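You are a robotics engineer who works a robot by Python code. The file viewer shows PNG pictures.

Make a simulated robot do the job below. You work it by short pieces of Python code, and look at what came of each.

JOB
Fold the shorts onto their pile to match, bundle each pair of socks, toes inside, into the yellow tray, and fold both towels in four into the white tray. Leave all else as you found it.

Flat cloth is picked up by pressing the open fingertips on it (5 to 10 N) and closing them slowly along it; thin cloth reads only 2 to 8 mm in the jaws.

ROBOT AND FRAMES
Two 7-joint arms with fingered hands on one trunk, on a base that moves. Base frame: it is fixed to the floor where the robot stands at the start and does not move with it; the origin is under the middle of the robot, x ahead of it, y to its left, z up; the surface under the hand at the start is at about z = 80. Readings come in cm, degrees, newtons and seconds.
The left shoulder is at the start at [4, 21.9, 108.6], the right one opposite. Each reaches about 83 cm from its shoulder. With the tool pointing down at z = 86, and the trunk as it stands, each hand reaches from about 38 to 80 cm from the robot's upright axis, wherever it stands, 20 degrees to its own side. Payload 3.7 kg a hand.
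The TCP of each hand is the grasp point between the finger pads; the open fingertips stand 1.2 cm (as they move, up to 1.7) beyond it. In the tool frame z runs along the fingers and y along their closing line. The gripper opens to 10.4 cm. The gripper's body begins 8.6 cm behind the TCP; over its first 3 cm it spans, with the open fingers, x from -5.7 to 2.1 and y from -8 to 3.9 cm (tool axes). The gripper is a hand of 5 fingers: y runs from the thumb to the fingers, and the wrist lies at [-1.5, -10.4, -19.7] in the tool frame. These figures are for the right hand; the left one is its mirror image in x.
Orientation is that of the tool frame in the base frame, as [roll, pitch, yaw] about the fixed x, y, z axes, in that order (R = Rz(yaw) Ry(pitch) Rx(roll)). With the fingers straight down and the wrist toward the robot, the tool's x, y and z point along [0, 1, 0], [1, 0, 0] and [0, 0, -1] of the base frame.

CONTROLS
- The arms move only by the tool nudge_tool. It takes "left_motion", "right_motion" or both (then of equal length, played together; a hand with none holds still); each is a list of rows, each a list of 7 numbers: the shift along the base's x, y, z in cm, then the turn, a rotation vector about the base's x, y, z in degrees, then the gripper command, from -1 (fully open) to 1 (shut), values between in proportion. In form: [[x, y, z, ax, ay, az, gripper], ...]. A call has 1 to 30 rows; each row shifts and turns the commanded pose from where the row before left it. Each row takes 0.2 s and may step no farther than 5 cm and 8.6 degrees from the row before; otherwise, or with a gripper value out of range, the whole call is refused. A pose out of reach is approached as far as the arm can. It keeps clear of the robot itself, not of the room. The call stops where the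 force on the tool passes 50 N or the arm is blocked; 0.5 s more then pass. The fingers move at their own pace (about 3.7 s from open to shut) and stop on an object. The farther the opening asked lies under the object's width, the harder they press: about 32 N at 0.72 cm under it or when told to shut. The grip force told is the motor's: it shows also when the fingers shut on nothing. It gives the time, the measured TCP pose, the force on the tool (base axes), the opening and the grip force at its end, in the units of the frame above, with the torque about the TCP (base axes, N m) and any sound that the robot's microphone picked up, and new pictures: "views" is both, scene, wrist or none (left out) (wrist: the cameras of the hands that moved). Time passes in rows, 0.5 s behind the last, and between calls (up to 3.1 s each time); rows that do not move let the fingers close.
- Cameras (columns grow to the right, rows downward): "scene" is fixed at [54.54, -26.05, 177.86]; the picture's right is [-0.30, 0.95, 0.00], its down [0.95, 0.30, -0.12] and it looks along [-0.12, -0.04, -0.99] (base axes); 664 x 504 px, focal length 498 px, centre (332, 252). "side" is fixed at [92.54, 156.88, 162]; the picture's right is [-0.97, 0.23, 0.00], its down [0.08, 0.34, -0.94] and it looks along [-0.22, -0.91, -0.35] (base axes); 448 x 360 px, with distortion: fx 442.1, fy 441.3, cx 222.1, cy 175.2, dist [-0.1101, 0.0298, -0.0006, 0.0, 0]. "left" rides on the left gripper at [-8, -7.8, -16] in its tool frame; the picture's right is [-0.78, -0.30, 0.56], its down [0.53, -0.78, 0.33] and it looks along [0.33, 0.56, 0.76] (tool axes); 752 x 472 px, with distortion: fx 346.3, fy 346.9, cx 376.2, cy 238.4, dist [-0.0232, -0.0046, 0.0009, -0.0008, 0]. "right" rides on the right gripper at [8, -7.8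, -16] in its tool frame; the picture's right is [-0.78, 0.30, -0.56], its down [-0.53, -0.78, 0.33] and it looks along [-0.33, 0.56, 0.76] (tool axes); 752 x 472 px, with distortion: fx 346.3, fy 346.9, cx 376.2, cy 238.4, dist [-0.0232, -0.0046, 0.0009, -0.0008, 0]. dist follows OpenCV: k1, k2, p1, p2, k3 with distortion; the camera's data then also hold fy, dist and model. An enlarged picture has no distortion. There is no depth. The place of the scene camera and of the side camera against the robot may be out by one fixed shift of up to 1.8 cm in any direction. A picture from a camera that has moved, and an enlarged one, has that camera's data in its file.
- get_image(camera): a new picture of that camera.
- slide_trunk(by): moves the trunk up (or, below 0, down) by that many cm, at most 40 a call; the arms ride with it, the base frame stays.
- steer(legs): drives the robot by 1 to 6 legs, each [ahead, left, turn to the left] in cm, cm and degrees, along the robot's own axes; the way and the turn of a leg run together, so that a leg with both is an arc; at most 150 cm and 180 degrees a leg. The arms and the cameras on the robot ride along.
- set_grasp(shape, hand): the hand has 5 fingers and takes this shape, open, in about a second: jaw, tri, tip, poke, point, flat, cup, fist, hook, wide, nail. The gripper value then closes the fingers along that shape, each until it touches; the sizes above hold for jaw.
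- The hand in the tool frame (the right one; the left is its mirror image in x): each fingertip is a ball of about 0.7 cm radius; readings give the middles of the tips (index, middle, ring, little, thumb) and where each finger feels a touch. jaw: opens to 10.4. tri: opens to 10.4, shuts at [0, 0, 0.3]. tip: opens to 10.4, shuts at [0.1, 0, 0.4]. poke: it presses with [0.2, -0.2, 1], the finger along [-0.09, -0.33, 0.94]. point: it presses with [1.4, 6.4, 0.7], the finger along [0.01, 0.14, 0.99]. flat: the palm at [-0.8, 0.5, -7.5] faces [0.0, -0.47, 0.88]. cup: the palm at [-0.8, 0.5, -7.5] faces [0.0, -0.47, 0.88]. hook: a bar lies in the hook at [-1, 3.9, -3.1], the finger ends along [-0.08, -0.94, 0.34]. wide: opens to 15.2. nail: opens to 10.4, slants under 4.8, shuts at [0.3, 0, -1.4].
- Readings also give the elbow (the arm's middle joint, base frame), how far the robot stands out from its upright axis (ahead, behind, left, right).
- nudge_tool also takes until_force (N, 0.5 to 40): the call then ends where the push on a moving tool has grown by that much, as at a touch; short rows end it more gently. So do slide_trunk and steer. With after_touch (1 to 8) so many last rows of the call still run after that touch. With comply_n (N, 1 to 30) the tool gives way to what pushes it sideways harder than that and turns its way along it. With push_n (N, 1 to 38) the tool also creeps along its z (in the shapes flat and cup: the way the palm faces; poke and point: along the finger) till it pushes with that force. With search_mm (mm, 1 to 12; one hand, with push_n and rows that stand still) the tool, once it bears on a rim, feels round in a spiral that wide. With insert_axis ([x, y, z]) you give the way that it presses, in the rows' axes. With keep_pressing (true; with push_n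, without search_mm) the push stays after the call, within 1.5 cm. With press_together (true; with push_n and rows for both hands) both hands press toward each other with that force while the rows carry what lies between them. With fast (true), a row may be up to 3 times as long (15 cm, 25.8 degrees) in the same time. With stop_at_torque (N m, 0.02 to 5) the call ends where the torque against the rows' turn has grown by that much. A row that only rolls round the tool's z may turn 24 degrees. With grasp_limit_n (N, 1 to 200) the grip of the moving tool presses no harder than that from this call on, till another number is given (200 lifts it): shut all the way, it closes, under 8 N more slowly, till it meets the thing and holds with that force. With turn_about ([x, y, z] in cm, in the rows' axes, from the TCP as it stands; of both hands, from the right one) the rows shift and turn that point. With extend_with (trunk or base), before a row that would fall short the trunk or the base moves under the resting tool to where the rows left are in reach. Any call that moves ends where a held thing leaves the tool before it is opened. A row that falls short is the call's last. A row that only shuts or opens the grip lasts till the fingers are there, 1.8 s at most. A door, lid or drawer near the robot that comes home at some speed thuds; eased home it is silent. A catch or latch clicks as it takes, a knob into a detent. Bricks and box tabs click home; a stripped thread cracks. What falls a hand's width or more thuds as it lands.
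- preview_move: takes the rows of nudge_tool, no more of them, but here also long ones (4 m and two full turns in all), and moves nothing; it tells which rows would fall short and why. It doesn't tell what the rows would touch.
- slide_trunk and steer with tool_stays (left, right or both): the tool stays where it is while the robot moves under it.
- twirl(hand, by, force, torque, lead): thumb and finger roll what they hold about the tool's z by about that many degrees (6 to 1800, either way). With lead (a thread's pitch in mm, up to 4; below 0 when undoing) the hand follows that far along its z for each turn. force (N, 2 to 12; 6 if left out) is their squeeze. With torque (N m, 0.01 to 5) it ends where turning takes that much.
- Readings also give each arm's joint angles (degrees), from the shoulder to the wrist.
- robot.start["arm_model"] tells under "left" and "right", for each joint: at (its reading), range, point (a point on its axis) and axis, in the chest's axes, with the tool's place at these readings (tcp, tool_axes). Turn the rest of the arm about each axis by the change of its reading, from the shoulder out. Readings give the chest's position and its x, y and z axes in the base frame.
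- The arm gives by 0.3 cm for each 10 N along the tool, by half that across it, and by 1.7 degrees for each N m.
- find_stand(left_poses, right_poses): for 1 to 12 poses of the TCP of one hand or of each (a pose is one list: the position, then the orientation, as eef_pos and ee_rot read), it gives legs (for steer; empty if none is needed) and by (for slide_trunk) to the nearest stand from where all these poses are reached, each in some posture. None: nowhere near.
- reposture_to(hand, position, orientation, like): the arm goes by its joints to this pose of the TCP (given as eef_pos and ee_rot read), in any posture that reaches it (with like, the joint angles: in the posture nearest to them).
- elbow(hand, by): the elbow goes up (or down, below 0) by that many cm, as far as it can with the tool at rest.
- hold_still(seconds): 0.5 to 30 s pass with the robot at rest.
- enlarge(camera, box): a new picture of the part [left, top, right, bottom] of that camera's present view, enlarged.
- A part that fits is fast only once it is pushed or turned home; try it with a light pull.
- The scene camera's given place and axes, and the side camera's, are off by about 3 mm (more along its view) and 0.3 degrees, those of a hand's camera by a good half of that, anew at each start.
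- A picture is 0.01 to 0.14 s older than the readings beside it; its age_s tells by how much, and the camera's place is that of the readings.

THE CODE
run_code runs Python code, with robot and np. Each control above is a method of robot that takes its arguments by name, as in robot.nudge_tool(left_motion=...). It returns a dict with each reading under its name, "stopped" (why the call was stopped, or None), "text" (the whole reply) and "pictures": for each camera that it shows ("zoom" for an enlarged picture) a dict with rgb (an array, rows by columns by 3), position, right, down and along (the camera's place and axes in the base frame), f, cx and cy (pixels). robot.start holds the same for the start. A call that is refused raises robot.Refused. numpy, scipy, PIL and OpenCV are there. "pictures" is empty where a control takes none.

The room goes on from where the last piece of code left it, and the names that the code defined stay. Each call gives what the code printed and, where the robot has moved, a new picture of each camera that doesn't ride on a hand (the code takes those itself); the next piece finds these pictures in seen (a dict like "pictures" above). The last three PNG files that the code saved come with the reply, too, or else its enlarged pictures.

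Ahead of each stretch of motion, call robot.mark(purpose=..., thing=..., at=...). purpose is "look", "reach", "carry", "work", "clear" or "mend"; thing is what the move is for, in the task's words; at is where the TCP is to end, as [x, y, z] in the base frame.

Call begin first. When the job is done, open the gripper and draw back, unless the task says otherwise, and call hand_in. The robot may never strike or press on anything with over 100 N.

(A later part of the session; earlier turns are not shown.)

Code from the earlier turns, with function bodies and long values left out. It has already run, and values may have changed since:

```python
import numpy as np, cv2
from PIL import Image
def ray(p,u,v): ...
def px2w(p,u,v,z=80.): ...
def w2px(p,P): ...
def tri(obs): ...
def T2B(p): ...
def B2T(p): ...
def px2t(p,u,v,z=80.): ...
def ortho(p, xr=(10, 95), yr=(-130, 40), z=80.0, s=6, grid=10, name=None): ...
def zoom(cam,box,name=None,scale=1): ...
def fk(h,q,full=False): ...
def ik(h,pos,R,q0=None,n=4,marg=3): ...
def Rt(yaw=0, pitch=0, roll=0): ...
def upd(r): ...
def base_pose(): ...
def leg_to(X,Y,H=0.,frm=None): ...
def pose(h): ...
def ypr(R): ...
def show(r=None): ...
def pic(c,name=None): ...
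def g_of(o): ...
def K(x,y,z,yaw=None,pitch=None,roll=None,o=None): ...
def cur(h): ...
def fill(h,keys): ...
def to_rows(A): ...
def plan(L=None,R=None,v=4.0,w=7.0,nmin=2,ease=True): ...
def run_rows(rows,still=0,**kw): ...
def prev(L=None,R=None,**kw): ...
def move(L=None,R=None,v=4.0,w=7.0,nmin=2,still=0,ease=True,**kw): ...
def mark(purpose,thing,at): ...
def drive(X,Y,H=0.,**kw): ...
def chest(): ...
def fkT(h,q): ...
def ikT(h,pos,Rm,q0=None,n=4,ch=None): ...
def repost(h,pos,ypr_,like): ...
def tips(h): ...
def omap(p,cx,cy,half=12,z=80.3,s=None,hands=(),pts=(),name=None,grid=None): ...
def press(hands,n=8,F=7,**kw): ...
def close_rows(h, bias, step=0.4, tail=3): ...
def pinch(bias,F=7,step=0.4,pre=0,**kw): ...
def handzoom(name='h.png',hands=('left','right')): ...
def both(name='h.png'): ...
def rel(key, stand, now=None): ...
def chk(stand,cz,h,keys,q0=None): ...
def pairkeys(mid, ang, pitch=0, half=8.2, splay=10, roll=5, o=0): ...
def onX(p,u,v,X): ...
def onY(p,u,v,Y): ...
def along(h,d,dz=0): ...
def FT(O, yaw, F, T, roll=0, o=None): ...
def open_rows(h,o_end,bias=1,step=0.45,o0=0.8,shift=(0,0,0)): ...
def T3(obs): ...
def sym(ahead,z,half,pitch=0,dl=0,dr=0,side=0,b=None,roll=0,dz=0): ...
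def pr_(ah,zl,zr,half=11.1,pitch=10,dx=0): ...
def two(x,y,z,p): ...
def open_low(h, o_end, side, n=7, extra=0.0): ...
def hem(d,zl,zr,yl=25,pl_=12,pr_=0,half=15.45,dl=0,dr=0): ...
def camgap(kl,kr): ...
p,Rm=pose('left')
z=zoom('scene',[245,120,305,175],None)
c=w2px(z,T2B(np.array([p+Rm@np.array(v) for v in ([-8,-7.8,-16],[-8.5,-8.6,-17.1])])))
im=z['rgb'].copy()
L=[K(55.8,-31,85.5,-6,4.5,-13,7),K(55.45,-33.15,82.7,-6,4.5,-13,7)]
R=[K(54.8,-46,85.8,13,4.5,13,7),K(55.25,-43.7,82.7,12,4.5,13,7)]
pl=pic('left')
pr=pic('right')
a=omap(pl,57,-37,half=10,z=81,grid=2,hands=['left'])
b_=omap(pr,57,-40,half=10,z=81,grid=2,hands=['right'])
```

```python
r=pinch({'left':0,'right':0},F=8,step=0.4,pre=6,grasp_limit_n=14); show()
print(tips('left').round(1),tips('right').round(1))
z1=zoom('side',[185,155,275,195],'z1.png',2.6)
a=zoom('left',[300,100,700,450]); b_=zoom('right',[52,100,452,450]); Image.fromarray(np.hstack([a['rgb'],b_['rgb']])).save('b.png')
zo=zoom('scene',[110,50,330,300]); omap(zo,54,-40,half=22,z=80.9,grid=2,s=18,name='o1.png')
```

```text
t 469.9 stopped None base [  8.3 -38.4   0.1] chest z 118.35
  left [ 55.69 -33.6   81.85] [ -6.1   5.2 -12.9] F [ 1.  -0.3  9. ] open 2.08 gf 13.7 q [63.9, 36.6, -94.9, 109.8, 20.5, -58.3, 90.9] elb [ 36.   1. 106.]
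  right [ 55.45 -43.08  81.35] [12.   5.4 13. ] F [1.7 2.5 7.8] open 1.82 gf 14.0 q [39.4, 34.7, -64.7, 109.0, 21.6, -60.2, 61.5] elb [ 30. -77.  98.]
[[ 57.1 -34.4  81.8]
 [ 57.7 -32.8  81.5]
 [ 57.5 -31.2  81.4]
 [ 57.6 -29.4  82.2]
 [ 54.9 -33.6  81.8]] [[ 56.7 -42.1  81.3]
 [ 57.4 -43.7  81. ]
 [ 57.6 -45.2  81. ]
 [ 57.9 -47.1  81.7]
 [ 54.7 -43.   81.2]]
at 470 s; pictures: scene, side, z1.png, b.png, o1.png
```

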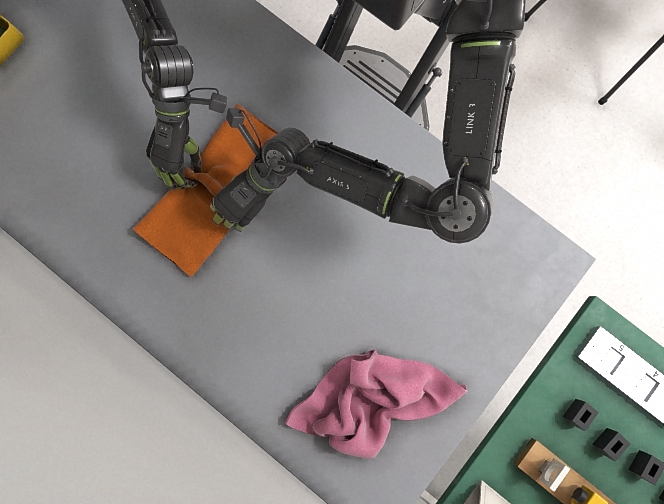

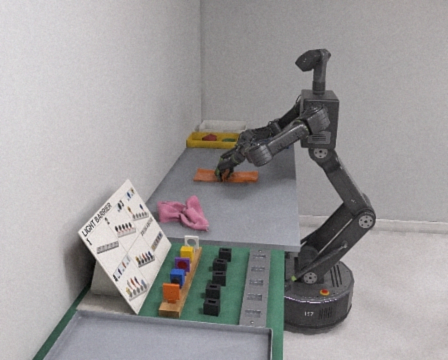

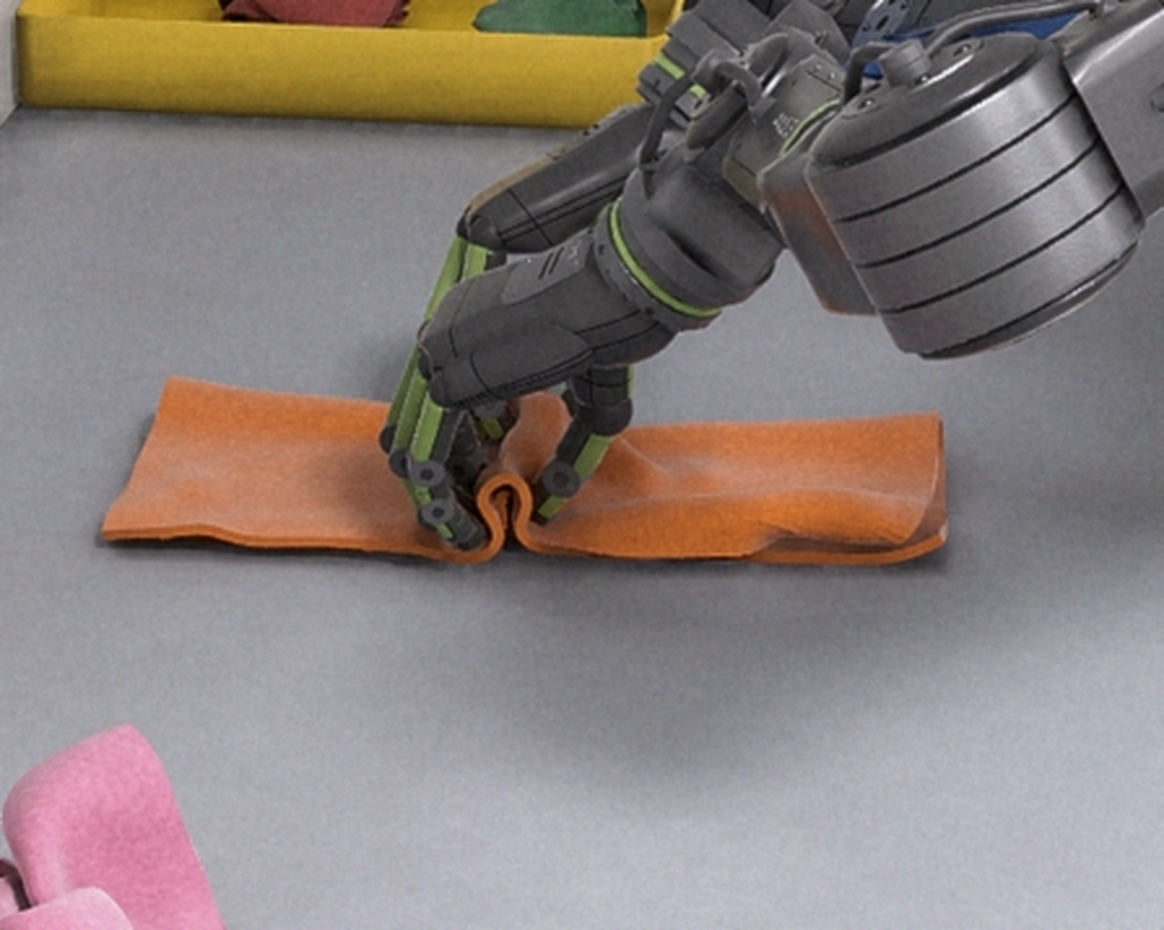

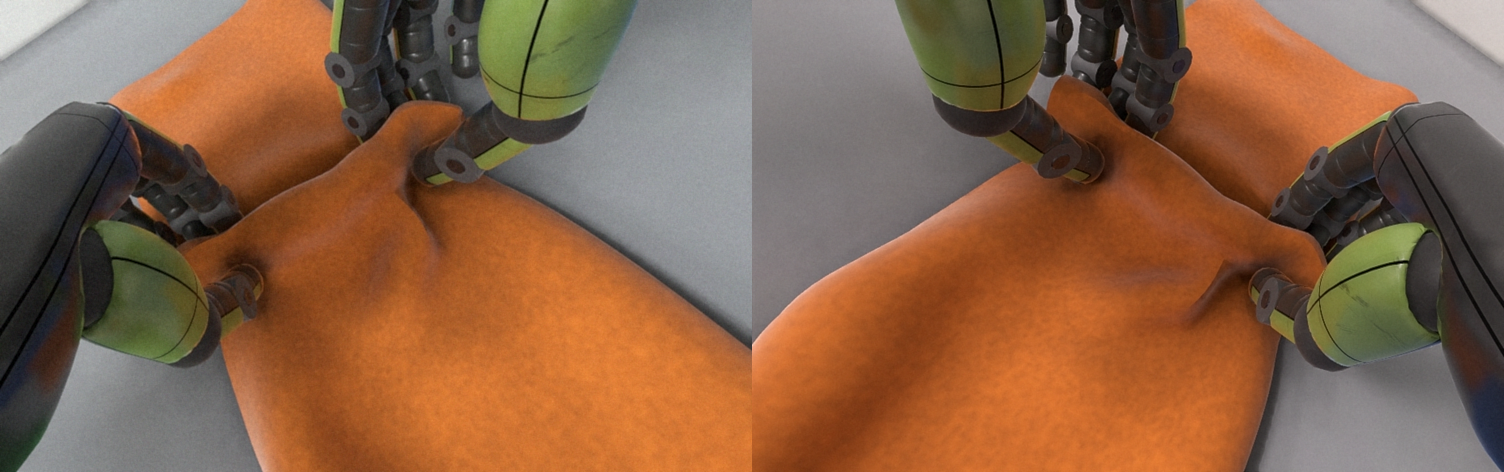

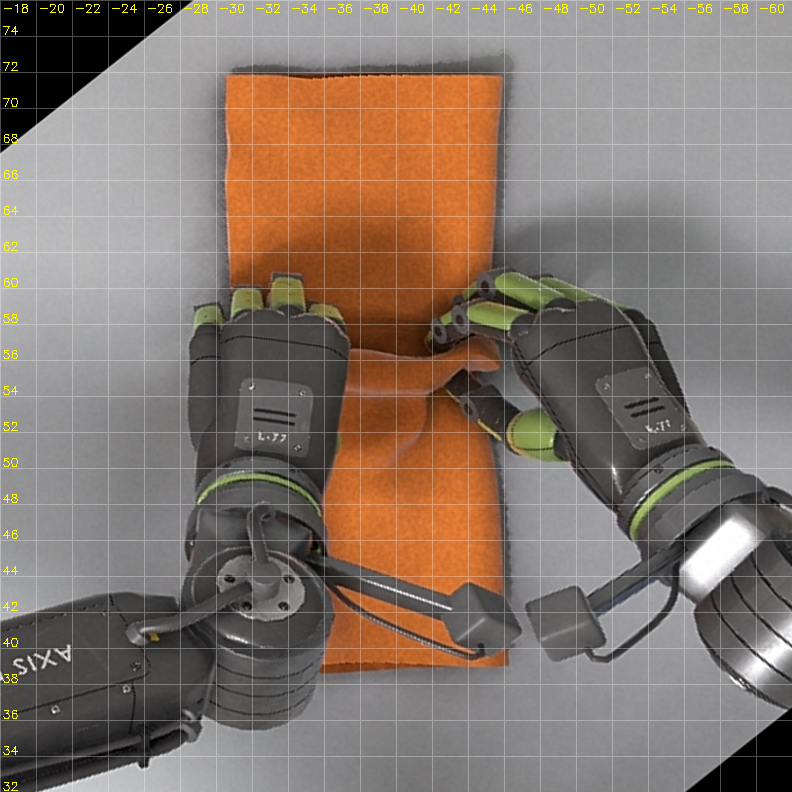

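```python
def trayk(X,z,p,Yc=-127,half=5.1,yl=-27,rl=-15,yr=4,rr=5):
    return K(X,Yc+half,z,yl,p,rl,0),K(X,Yc-half,z,yr,p,rr,0)
for p in (8,15,25): print(p,camgap(*trayk(70,90,p)))
seq=[trayk(76,107,20),trayk(81,99,22),trayk(71,90,22),trayk(63.5,83.8,15)]
for st in [(16,-88,-25),(16,-95,-20),(17,-100,-15)]:
    print(st)
    chk(st,118.4,'left',[k[0] for k in seq],[70,20,-85,80,40,-60,60])
    chk(st,118.4,'right',[k[1] for k in seq],[60,30,-60,80,30,-60,60])
```

```text
8 [-0.2  5.7  0.9]
15 [-0.1  6.7  0.9]
25 [0.  8.1 0.9]
(16, -88, -25)
left [76, -121.9, 107, -27, 20, -15] err 0.0 [ 84.   8. -75.  67.  38. -58.  66.] elb [ 59. -80. 116.]
left [81, -121.9, 99, -27, 22, -15] err 0.0 [ 78.   6. -78.  53.  33. -42.  64.] elb [ 58. -81. 112.]
left [71, -121.9, 90, -27, 22, -15] err 0.0 [ 64.   8. -80.  73.  11. -52.  83.] elb [ 56. -79. 105.]
left [63.5, -121.9, 83.8, -27, 15, -15] err 0.0 [ 58.   5. -82.  76.   9. -59.  87.] elb [ 54. -80. 102.]
right [76, -132.1, 107, 4, 20, 5] err 0.0 [ 75.  22. -43.  52.  68. -57. -13.] elb [  33. -131.  112.]
right [81, -132.1, 99, 4, 22, 5] err 0.0 [ 76.   8. -38.  22.  74. -44. -37.] elb [  37. -125.  113.]
right [71, -132.1, 90, 4, 22, 5] err 0.0 [ 51.  28. -40.  65.  68. -41. -18.] elb [  25. -132.  102.]
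right [63.5, -132.1, 83.8, 4, 15, 5] err 0.0 [ 41.  37. -41.  76.  65. -42. -12.] elb [  19. -133.  100.]
(16, -95, -20)
left [76, -121.9, 107, -27, 20, -15] err 0.0 [ 83.  14. -74.  78.  39. -59.  65.] elb [ 58. -81. 115.]
left [81, -121.9, 99, -27, 22, -15] err 0.0 [ 76.  12. -77.  65.  34. -43.  62.] elb [ 58. -82. 111.]
left [71, -121.9, 90, -27, 22, -15] err 0.0 [ 62.  14. -78.  83.  11. -53.  79.] elb [ 55. -79. 104.]
left [63.5, -121.9, 83.8, -27, 15, -15] err 0.0 [ 55.  12. -81.  88.   9. -59.  83.] elb [ 53. -80. 101.]
right [76, -132.1, 107, 4, 20, 5] err 0.0 [ 72.  30. -49.  72.  62. -56.   8.] elb [  33. -140.  111.]
right [81, -132.1, 99, 4, 22, 5] err 0.0 [ 68.  22. -50.  55.  63. -43.  -3.] elb [  35. -136.  109.]
right [71, -132.1, 90, 4, 22, 5] err 0.0 [ 50.  38. -52.  82.  53. -36.  12.] elb [  25. -141.  103.]
right [63.5, -132.1, 83.8, 4, 15, 5] err 0.0 [ 41.  46. -53.  92.  50. -37.  17.] elb [  20. -143.  102.]
(17, -100, -15)
left [76, -121.9, 107, -27, 20, -15] err 0.0 [ 82.  16. -74.  84.  41. -59.  63.] elb [ 58. -81. 115.]
left [81, -121.9, 99, -27, 22, -15] err 0.0 [ 75.  14. -76.  71.  35. -44.  60.] elb [ 57. -82. 111.]
left [71, -121.9, 90, -27, 22, -15] err 0.0 [ 59.  17. -77.  90.  12. -52.  76.] elb [ 54. -80. 103.]
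left [63.5, -121.9, 83.8, -27, 15, -15] err 0.0 [ 52.  15. -80.  95.   8. -59.  80.] elb [ 52. -80. 100.]
right [76, -132.1, 107, 4, 20, 5] err 0.0 [ 67.  36. -48.  87.  54. -60.  21.] elb [  35. -145.  110.]
right [81, -132.1, 99, 4, 22, 5] err 0.0 [ 63.  30. -50.  73.  51. -46.  15.] elb [  36. -142.  107.]
right [71, -132.1, 90, 4, 22, 5] err 0.0 [ 43.  43. -48.  95.  39. -40.  27.] elb [  27. -146.  102.]
right [63.5, -132.1, 83.8, 4, 15, 5] err 0.0 [ 33.  49. -49. 104.  36. -41.  32.] elb [  22. -148.  101.]
at 470 s; pictures: none, as the robot has not moved
```

```python
def pairk(m,z,ang,p,half=5.1,yl=-9,rl=-13,yr=9,rr=13):
    a=np.radians(ang); l=np.array([-np.sin(a),np.cos(a)]); m=np.array(m,float)
    return K(*(m+half*l),z,ang+yl,p,rl,0),K(*(m-half*l),z,ang+yr,p,rr,0)
ks=[pairk((55.7,-38.35),85,1.5,5,half=5.0),pairk((58,-39.5),96,6,6,yl=-11,rl=-13,yr=8,rr=11),pairk((65,-44),106,15,10,yl=-18,rl=-15,yr=6,rr=8)]
L=[k[0] for k in ks]; R=[k[1] for k in ks]
print([camgap(*k) for k in ks]); prev(L,R,v=2.2)
mark('carry','orange towel',[63.5,-121.9,83.8])
r=move(L,R,v=2.2,w=6,still=2); show()
z1=zoom('side',[180,105,270,195],'z1.png',2.4)
pl=pic('left'); pr=pic('right'); Image.fromarray(np.vstack([pl['rgb'],pr['rgb']])).save('b.png')
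```

```text
[array([-0.1,  4.4,  0. ]), array([-0.5,  4.2,  0.2]), array([-1.5,  5.2,  0.6])]
14 rows: every row is in reach
left fingertips at the last pose, as now bent (base frame): [[46.3, -60.5, 105.6], [47.4, -59.2, 105.2], [47.7, -57.5, 105.0], [48.3, -55.9, 105.8], [44.4, -59.0, 105.4]]
right fingertips at the last pose, as now bent (base frame): [[45.5, -69.0, 105.5], [46.0, -70.7, 105.3], [45.7, -72.3, 105.4], [45.5, -74.1, 106.3], [43.3, -69.5, 105.3]]
  OFF left [-0.19 -0.22 -0.54] 0.6
  OFF right [-0.27  0.07 -0.6 ] 0.9
t 473.4 stopped None base [  8.3 -38.4   0.1] chest z 118.17
  left [ 63.49 -39.3  105.46] [ -3.2   9.5 -15.2] F [ 0.9 -5.4  0. ] open 1.26 gf 14.1 q [89.7, 26.4, -82.1, 102.7, 49.8, -71.4, 81.4] elb [ 41.  -4. 118.]
  right [ 66.05 -48.86 105.4 ] [20.9  9.1  8.2] F [-2.8  5.6 -0.7] open 1.7 gf 14.1 q [69.2, 35.6, -51.1, 98.4, 57.6, -74.0, 32.8] elb [ 38. -77. 110.]
at 474 s; pictures: scene, side, z1.png, b.png
```

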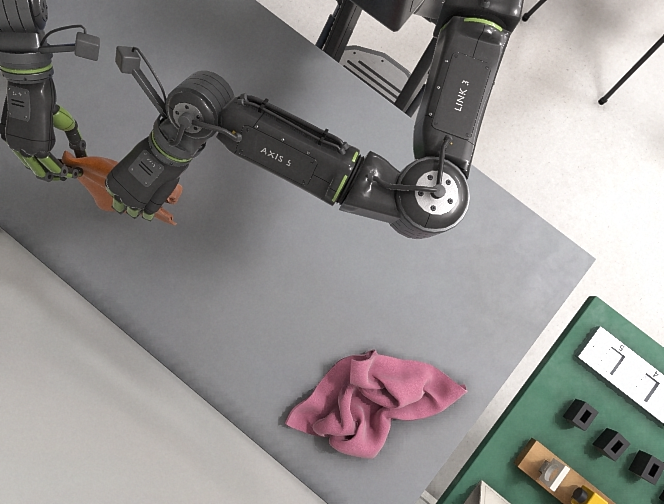

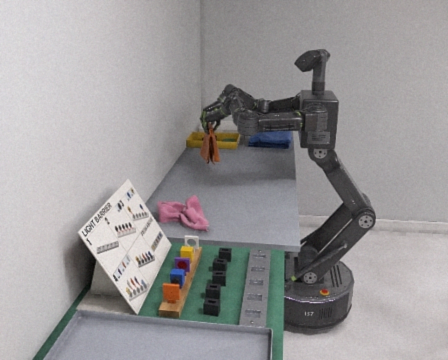

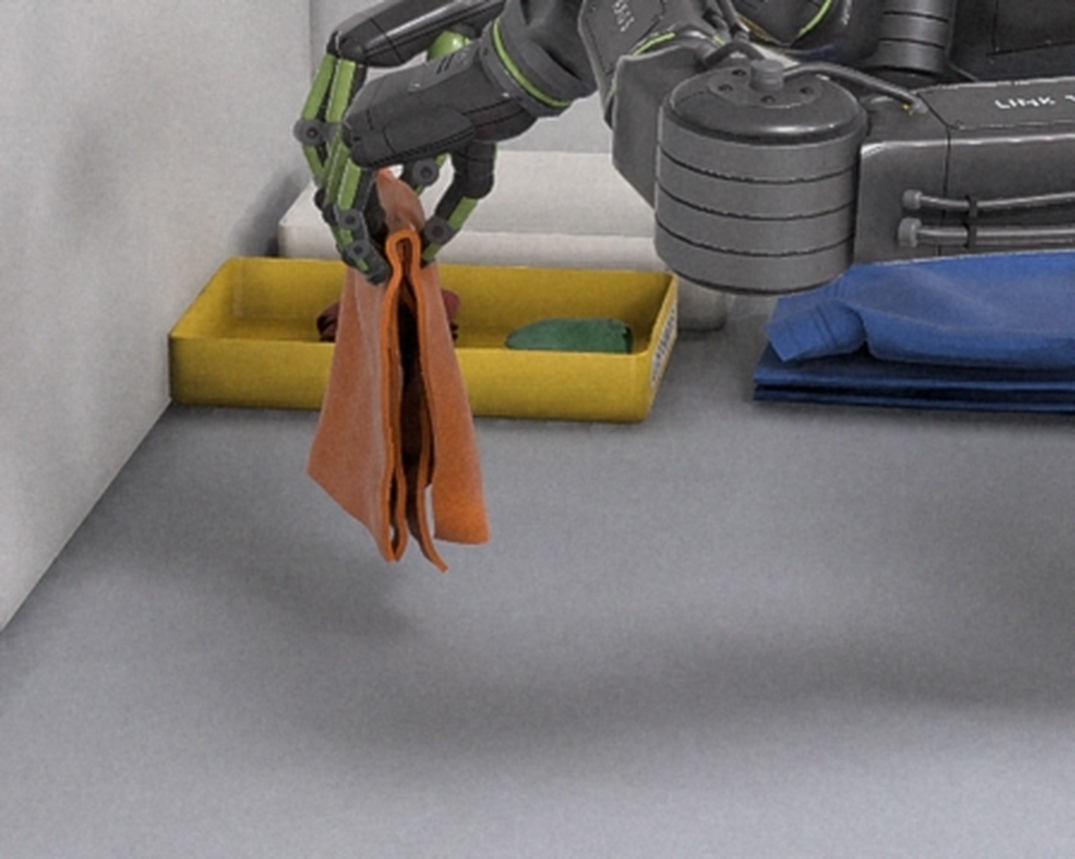

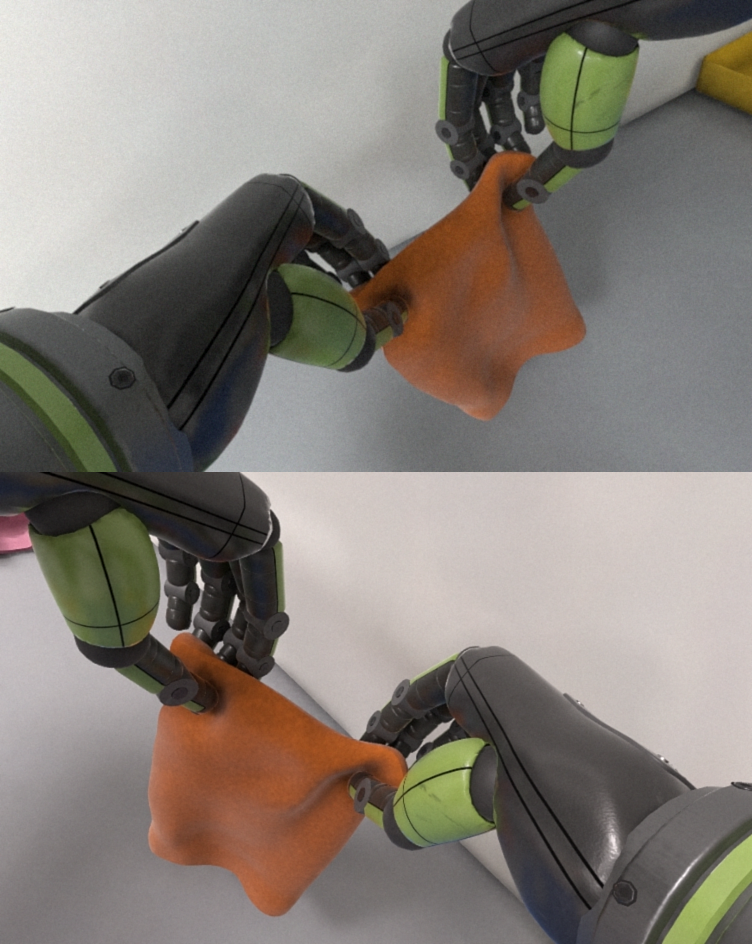

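```python
kl,kr=pairk((66,-45),106.3,17,11,half=4.7,yl=-20,rl=-16,yr=6,rr=9)
print(camgap(kl,kr))
r=move([kl],[kr],v=2,w=5); show()
r=drive(16,-87,-22); show()
z1=zoom('side',[175,85,275,165],'z1.png',2.4)
pl=pic('left'); pr=pic('right'); Image.fromarray(np.vstack([pl['rgb'],pr['rgb']])).save('b.png')
```

```text
[-1.7  5.6  0.6]
t 478.4 stopped None base [  8.3 -38.4   0.1] chest z 118.17
  left [ 64.58 -40.33 106.27] [ -2.8  10.8 -15.8] F [ 0.4 -3.1  0.1] open 1.26 gf 13.3 q [90.0, 24.3, -81.7, 100.1, 48.7, -70.9, 81.4] elb [ 42.  -5. 118.]
  right [ 67.52 -49.66 106.26] [23.  11.   8.9] F [-2.1  3.5 -0.5] open 1.68 gf 14.3 q [69.4, 35.9, -49.6, 94.9, 60.6, -71.0, 27.1] elb [ 38. -78. 110.]
t 481.9 stopped None base [ 16.  -86.9 -22.1] chest z 118.16
  left [  67.74 -110.2   106.27] [-24.8  10.8 -15.8] F [-0.7 -2.9 -0.1] open 1.26 gf 14.4 q [90.0, 24.2, -81.6, 100.0, 48.6, -70.9, 81.4] elb [ 60. -69. 119.]
  right [  66.88 -119.94  106.32] [ 0.9 11.   8.9] F [-0.7  3.7 -0.6] open 1.68 gf 13.3 q [69.5, 36.0, -49.6, 94.9, 60.7, -71.0, 27.0] elb [  29. -135.  110.]
at 483 s; pictures: scene, side, z1.png, b.png
```

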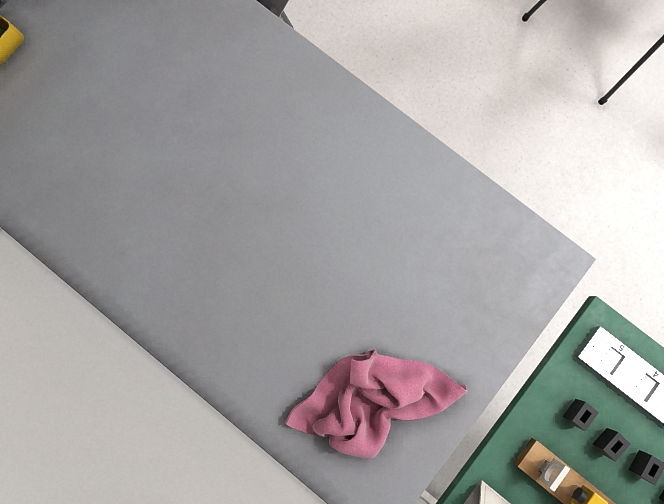

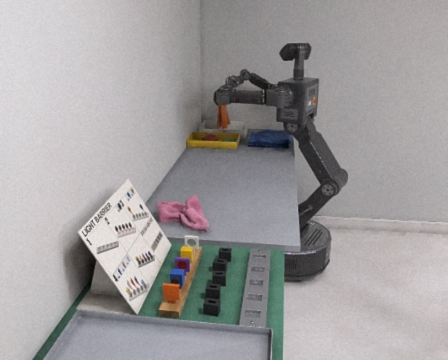

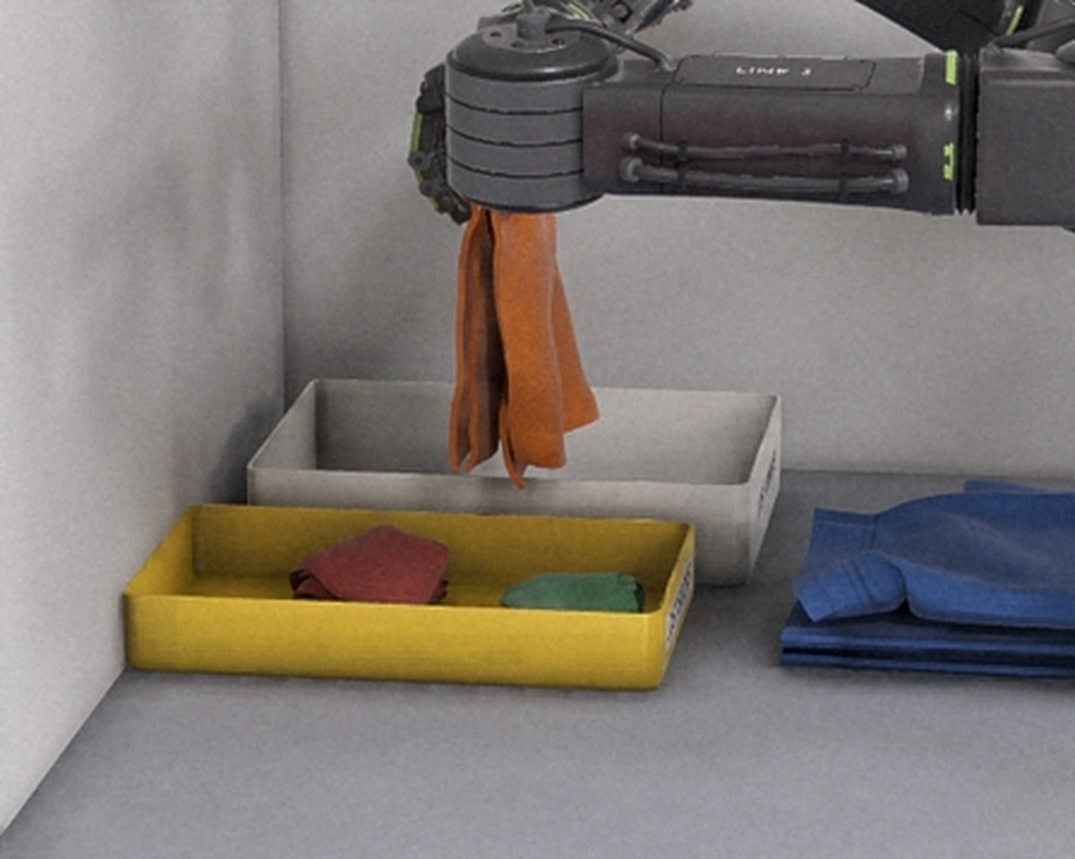

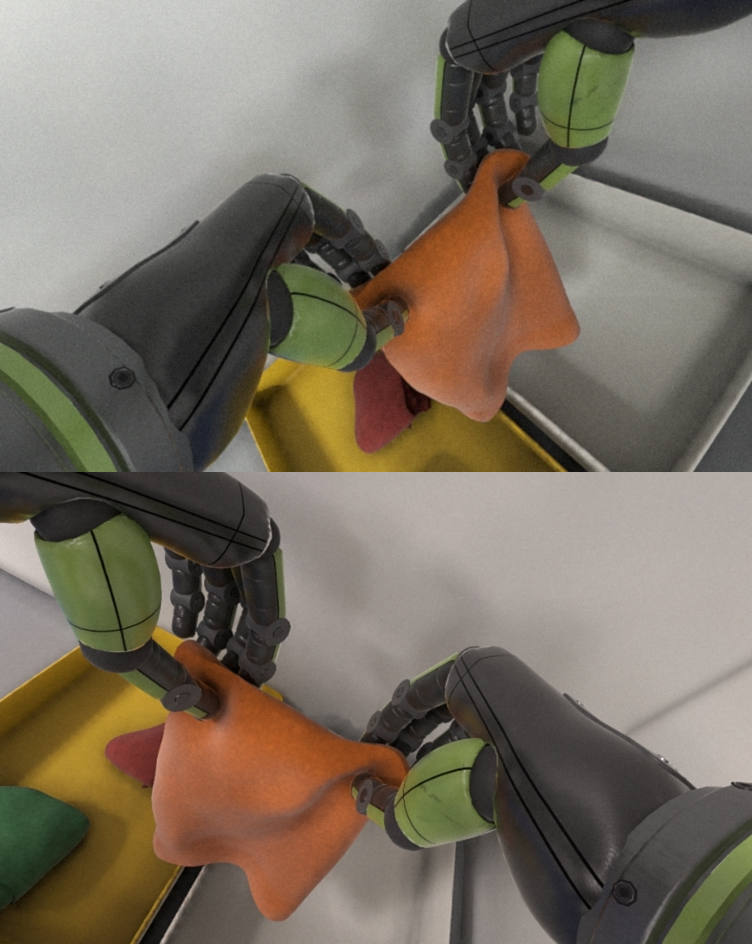

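```python
s=2.4
print('foldcorner',T3([(pl,577,338),(pr,278,447),(z1,598/s,416/s)]))
print('bulge',T3([(pl,486,419),(pr,170,390),(z1,565/s,466/s)]))
print('valley',T3([(pl,522,355),(pr,240,397)]))
print('wall',[px2t(pl,*q,80.1).round(1) for q in [(600,172),(750,226)]],[px2t(pr,*q,80.1).round(1) for q in [(462,380),(463,465)]])
print('tray right rim',[px2t(pl,*q,86.5).round(1) for q in [(600,186),(750,257)]],[px2t(pr,*q,86.5).round(1) for q in [(456,390),(452,465)]])
print('tray left rim',[px2t(pl,*q,86.5).round(1) for q in [(510,390),(600,465)]],[px2t(pr,*q,86.5).round(1) for q in [(200,400),(160,465)]])
print('tray near rim',[px2t(pl,*q,86.5).round(1) for q in [(745,375),(695,465)]])
a=zoom('left',[340,130,752,472],'z2.png',1.4); b_=zoom('right',[100,150,480,472],'z3.png',1.4)
z4=zoom('side',[208,100,238,135],'z4.png',2)
```

```text
foldcorner (array([  62.9, -121.5,   89. ]), array([0.33, 0.62, 0.63]))
bulge (array([  64.1, -111.4,   88.1]), array([0.71, 0.95, 0.44]))
valley (array([  65.5, -117.4,   87.1]), array([0.27, 0.27]))
wall [array([  75.7, -148.4,   80.1]), array([  58. , -147.5,   80.1])] [array([  81.1, -146.9,   80.1]), array([  69.9, -147.8,   80.1])]
tray right rim [array([  71.6, -140.2,   86.5]), array([  56.5, -138. ,   86.5])] [array([  75.6, -141.1,   86.5]), array([  67.3, -141.2,   86.5])]
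tray left rim [array([  64.8, -114.2,   86.5]), array([  56.5, -114.4,   86.5])] [array([  63.9, -114.5,   86.5]), array([  58.8, -114.3,   86.5])]
tray near rim [array([  52.6, -127.2,   86.5]), array([  52.2, -118.9,   86.5])]
at 483 s; pictures: z2.png, z3.png, z4.png
```

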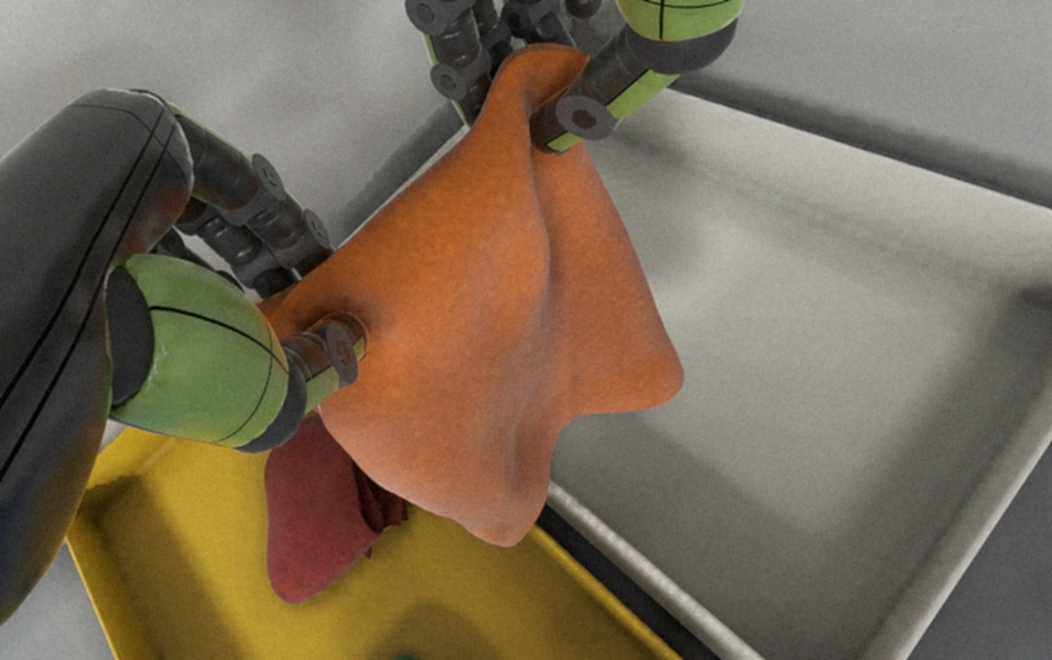

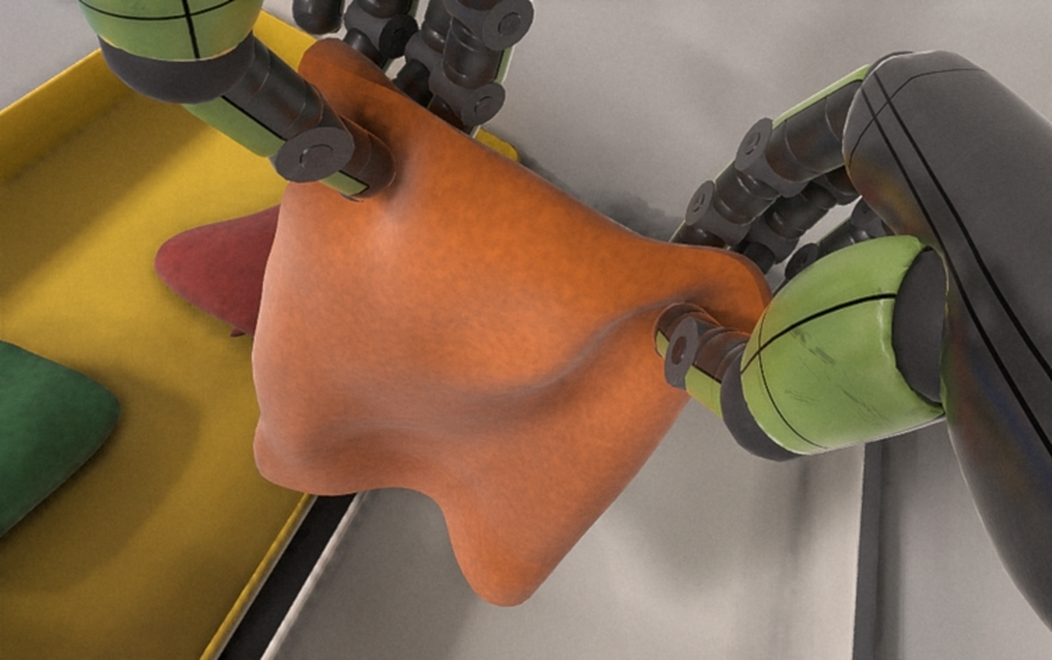

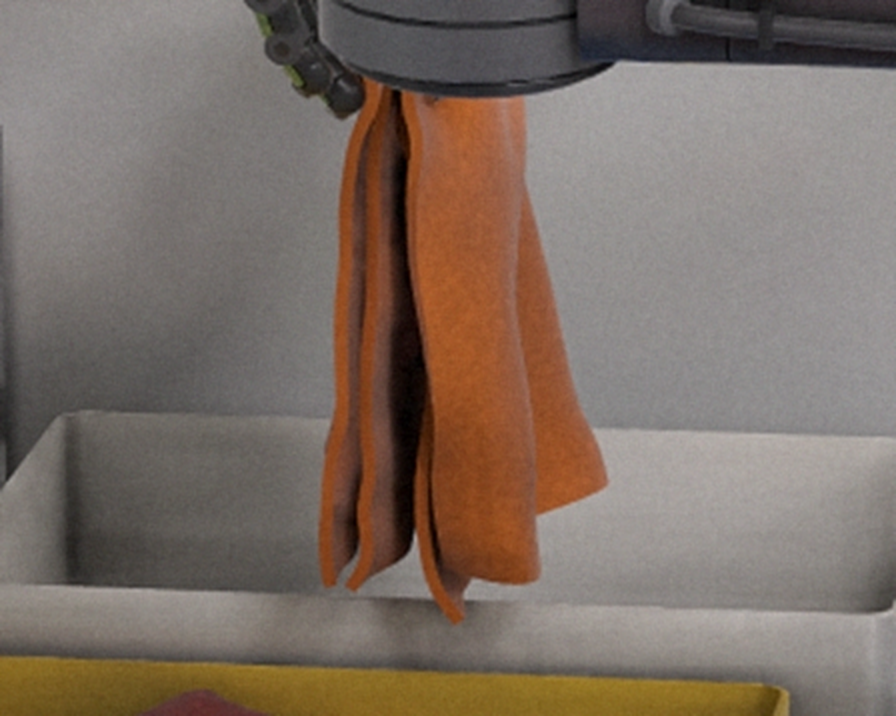

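```python
def tk(X,Y,z,p,ang=0): return pairk((X,Y),z,ang,p,half=4.7,yl=-20,rl=-16,yr=6,rr=9)
ks=[tk(74,-124.5,106.3,12,-2),tk(81,-127,103,12),tk(81.6,-127,100.3,13),tk(76,-127,97.4,18),tk(70,-127,91.9,20),tk(64,-127,86.4,17),tk(61.8,-127,84.6,13)]
L=[k[0] for k in ks]; R=[k[1] for k in ks]
print([camgap(*k) for k in ks[-2:]]); prev(L,R,v=2)
chk(base_pose(),118.2,'right',R,[69.5, 36.0, -49.6, 94.9, 60.7, -71.0, 27.0])
```

```text
[array([0. , 6.6, 0.5]), array([-0. ,  6.1,  0.5])]
26 rows: right hand would fall short: row 10, 11 (row 10: the arm is stretched; short by 0.7 cm and 0.0 degrees; another posture of the arm reaches the last pose; with extend_with the robot looks for a place from which the rows are in reach)
left fingertips at the last pose, as now bent (base frame): [[14.4, -137.7, 84.7], [15.4, -136.5, 84.3], [16.2, -135.0, 84.0], [17.4, -133.7, 84.8], [13.0, -136.1, 84.5]]
right fingertips at the last pose, as now bent (base frame): [[11.9, -144.7, 84.8], [11.6, -146.5, 84.6], [10.7, -147.9, 84.6], [10.4, -149.6, 85.5], [9.7, -144.7, 84.4]]
right [np.float64(73.83597236549825), np.float64(-129.19713688698974), 106.3, 4, 12, 9] err 0.0 [ 76.  27. -46.  58.  72. -65.  -6.] elb [  33. -131.  113.]
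right [np.float64(81.0), np.float64(-131.7), 103, 6, 12, 9] err 1.4 [ 88.   7. -28.   8.  65. -55. -39.] elb [  40. -123.  119.]
right [np.float64(81.6), np.float64(-131.7), 100.3, 6, 13, 9] err 1.63 [ 84.   6.  -9.   8.  48. -53. -42.] elb [  40. -123.  117.]
right [np.float64(76.0), np.float64(-131.7), 97.4, 6, 18, 9] err 0.0 [ 62.   8.   4.  46.  40. -68. -36.] elb [  36. -123.  105.]
right [np.float64(70.0), np.float64(-131.7), 91.9, 6, 20, 9] err 0.0 [ 44.  10.   8.  66.  43. -71. -37.] elb [  31. -122.   97.]
right [np.float64(64.0), np.float64(-131.7), 86.4, 6, 17, 9] err 0.0 [ 33.  11.  10.  76.  45. -73. -38.] elb [  26. -122.   93.]
right [np.float64(61.8), np.float64(-131.7), 84.6, 6, 13, 9] err 0.0 [ 30.  12.  10.  78.  44. -76. -36.] elb [  25. -122.   93.]
at 483 s; pictures: scene, side
```

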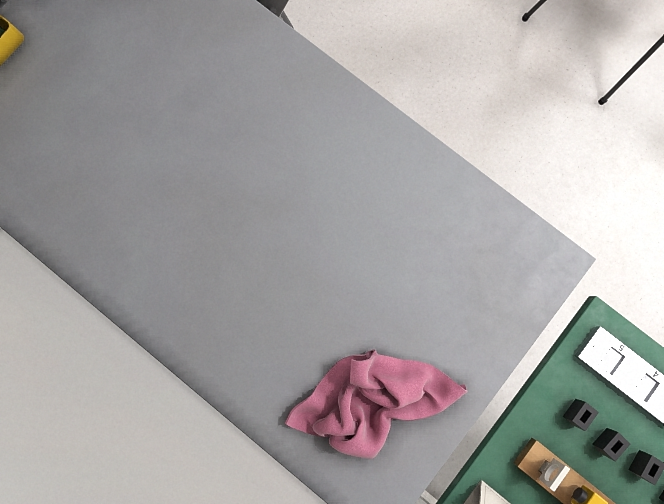

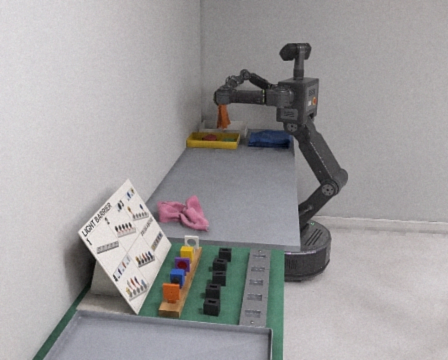

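```python
ks=[tk(73.5,-124.5,106.3,17,-2),tk(80.3,-127,103,24),tk(80.9,-127,100.2,25),tk(75.5,-127,97.3,25),tk(69.7,-127,91.9,22),tk(64,-127,86.6,17),tk(62,-127,84.9,13)]
L=[k[0] for k in ks]; R=[k[1] for k in ks]
P,rows=plan(L,R,v=2); t=robot.preview_move(left_motion=rows['left'],right_motion=rows['right'])['text']; print(t.split('left fingertips')[0])
if 'every row is in reach' in t:
    mark('carry','orange towel',L[-1][:3])
    r=move(L,R,v=2,w=6,still=1); show()
    z4=zoom('side',[190,95,260,150],'z4.png',2.2)
    pl=pic('left'); pr=pic('right'); Image.fromarray(np.vstack([pl['rgb'],pr['rgb']])).save('b.png')
```

```text
every row is in reach

t 489.3 stopped None base [ 16.  -86.9 -22.1] chest z 118.18
  left [  62.01 -122.18   84.95] [-19.9  13.  -16. ] F [-0.3 -0.1 -0.2] open 1.2 gf 14.1 q [67.0, -1.6, -93.2, 74.4, 16.2, -64.5, 100.4] elb [ 54. -82. 106.]
  right [  62.03 -131.56   84.98] [ 6.1 13.1  9. ] F [-0.7  1.1  0.1] open 1.65 gf 14.1 q [40.5, 45.2, -41.7, 81.0, 75.1, -44.1, -13.0] elb [  19. -135.  102.]
at 489 s; pictures: scene, side, z4.png, b.png
```

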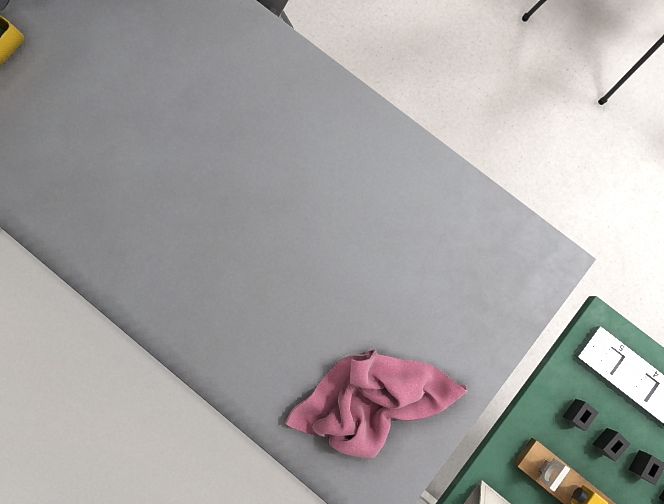

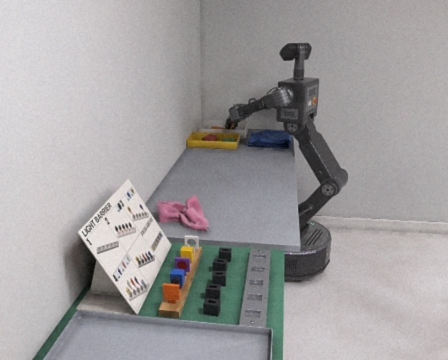

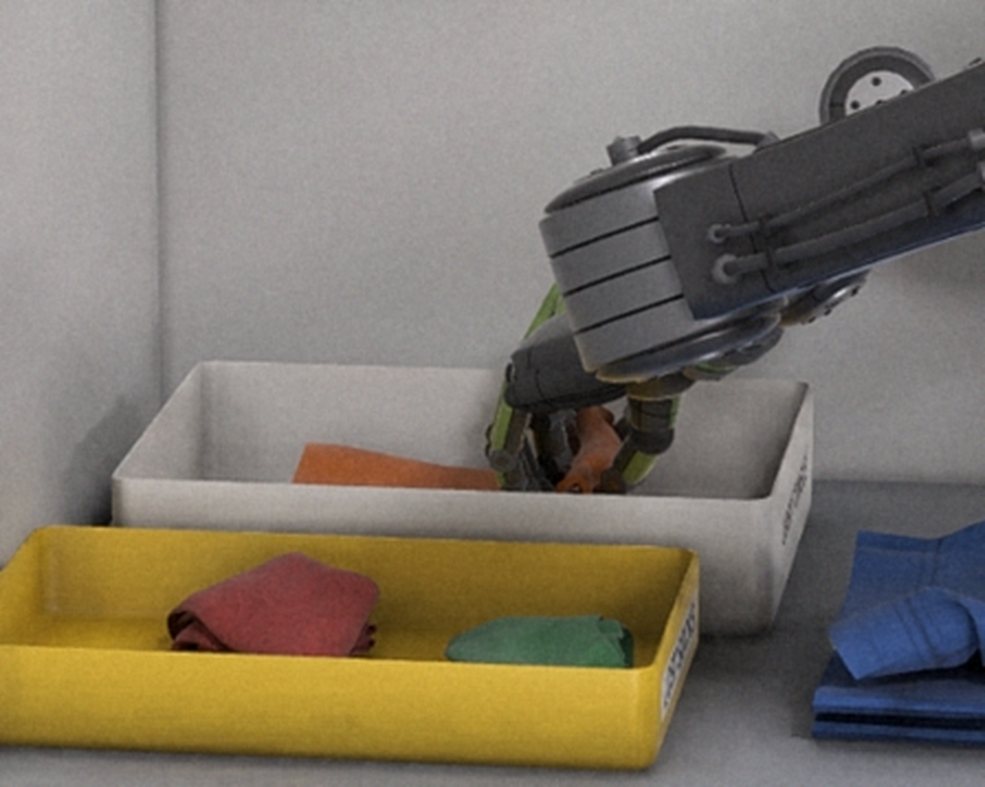

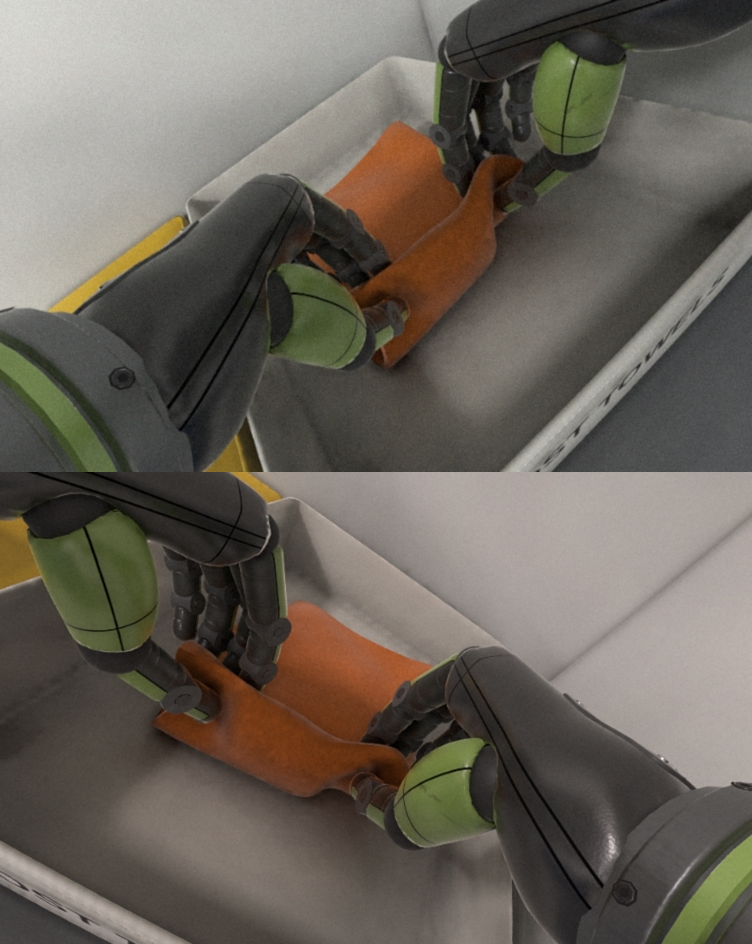

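```python
k=tk(60.4,-127,84.0,15)
r=move([k[0]],[k[1]],v=1,w=5); 
mark('clear','orange towel',[60,-119,97])
rows={h:[[0,0,0.08,0,0,0,g_of(o)] for o in np.linspace(2.0,4.8,7)] for h in ('left','right')}
r=run_rows(rows,still=1); show()
L=[K(59.8,-122.3,88.5,-20,12,-16,4.8),K(58,-117,97,-20,2,-14,4.8)]
R=[K(59.8,-131.7,88.5,6,12,9,4.8),K(60,-130,97,6,2,6,4.8)]
print(camgap(L[-1],R[-1]))
r=move(L,R,v=2.5,w=6); show()
z4=zoom('side',[190,95,260,150],'z4.png',2.2)
pl=pic('left'); pr=pic('right'); Image.fromarray(np.vstack([pl['rgb'],pr['rgb']])).save('b.png')
a=omap(pl,68,-127,half=17,z=82,grid=2,s=19); b_=omap(pr,68,-127,half=17,z=82,grid=2,s=19); Image.fromarray(np.hstack([a,b_])).save('o2.png')
```

```text
t 493.8 stopped None base [ 16.  -86.9 -22.1] chest z 118.2
  left [  60.35 -122.31   84.55] [-20.3  15.2 -16. ] F [-0.8  0.3 -0.1] open 4.67 gf 0.0 q [63.1, -1.9, -91.1, 76.7, 9.8, -67.1, 100.1] elb [ 53. -82. 104.]
  right [  60.43 -131.73   84.55] [ 6.  14.9  9.2] F [-0.7  0.7  0. ] open 4.77 gf 0.0 q [36.6, 47.8, -40.2, 84.1, 77.0, -41.2, -14.3] elb [  17. -135.  101.]
[-2.2  6.6  0.8]
t 495.7 stopped None base [ 16.  -86.9 -22.1] chest z 118.14
  left [  58.07 -117.01   97.01] [-19.8   1.8 -14. ] F [-0.3  0.1 -0.2] open 4.67 gf 0.1 q [74.6, 4.8, -77.7, 94.3, 36.5, -86.8, 90.0] elb [ 57. -79. 110.]
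  right [  59.97 -130.06   97.03] [5.8 1.9 5.7] F [-0.8  0.6  0.3] open 4.77 gf 0.1 q [56.9, 47.5, -43.6, 92.0, 69.9, -70.6, 5.4] elb [  21. -137.  107.]
at 496 s; pictures: scene, side, z4.png, b.png, o2.png
```

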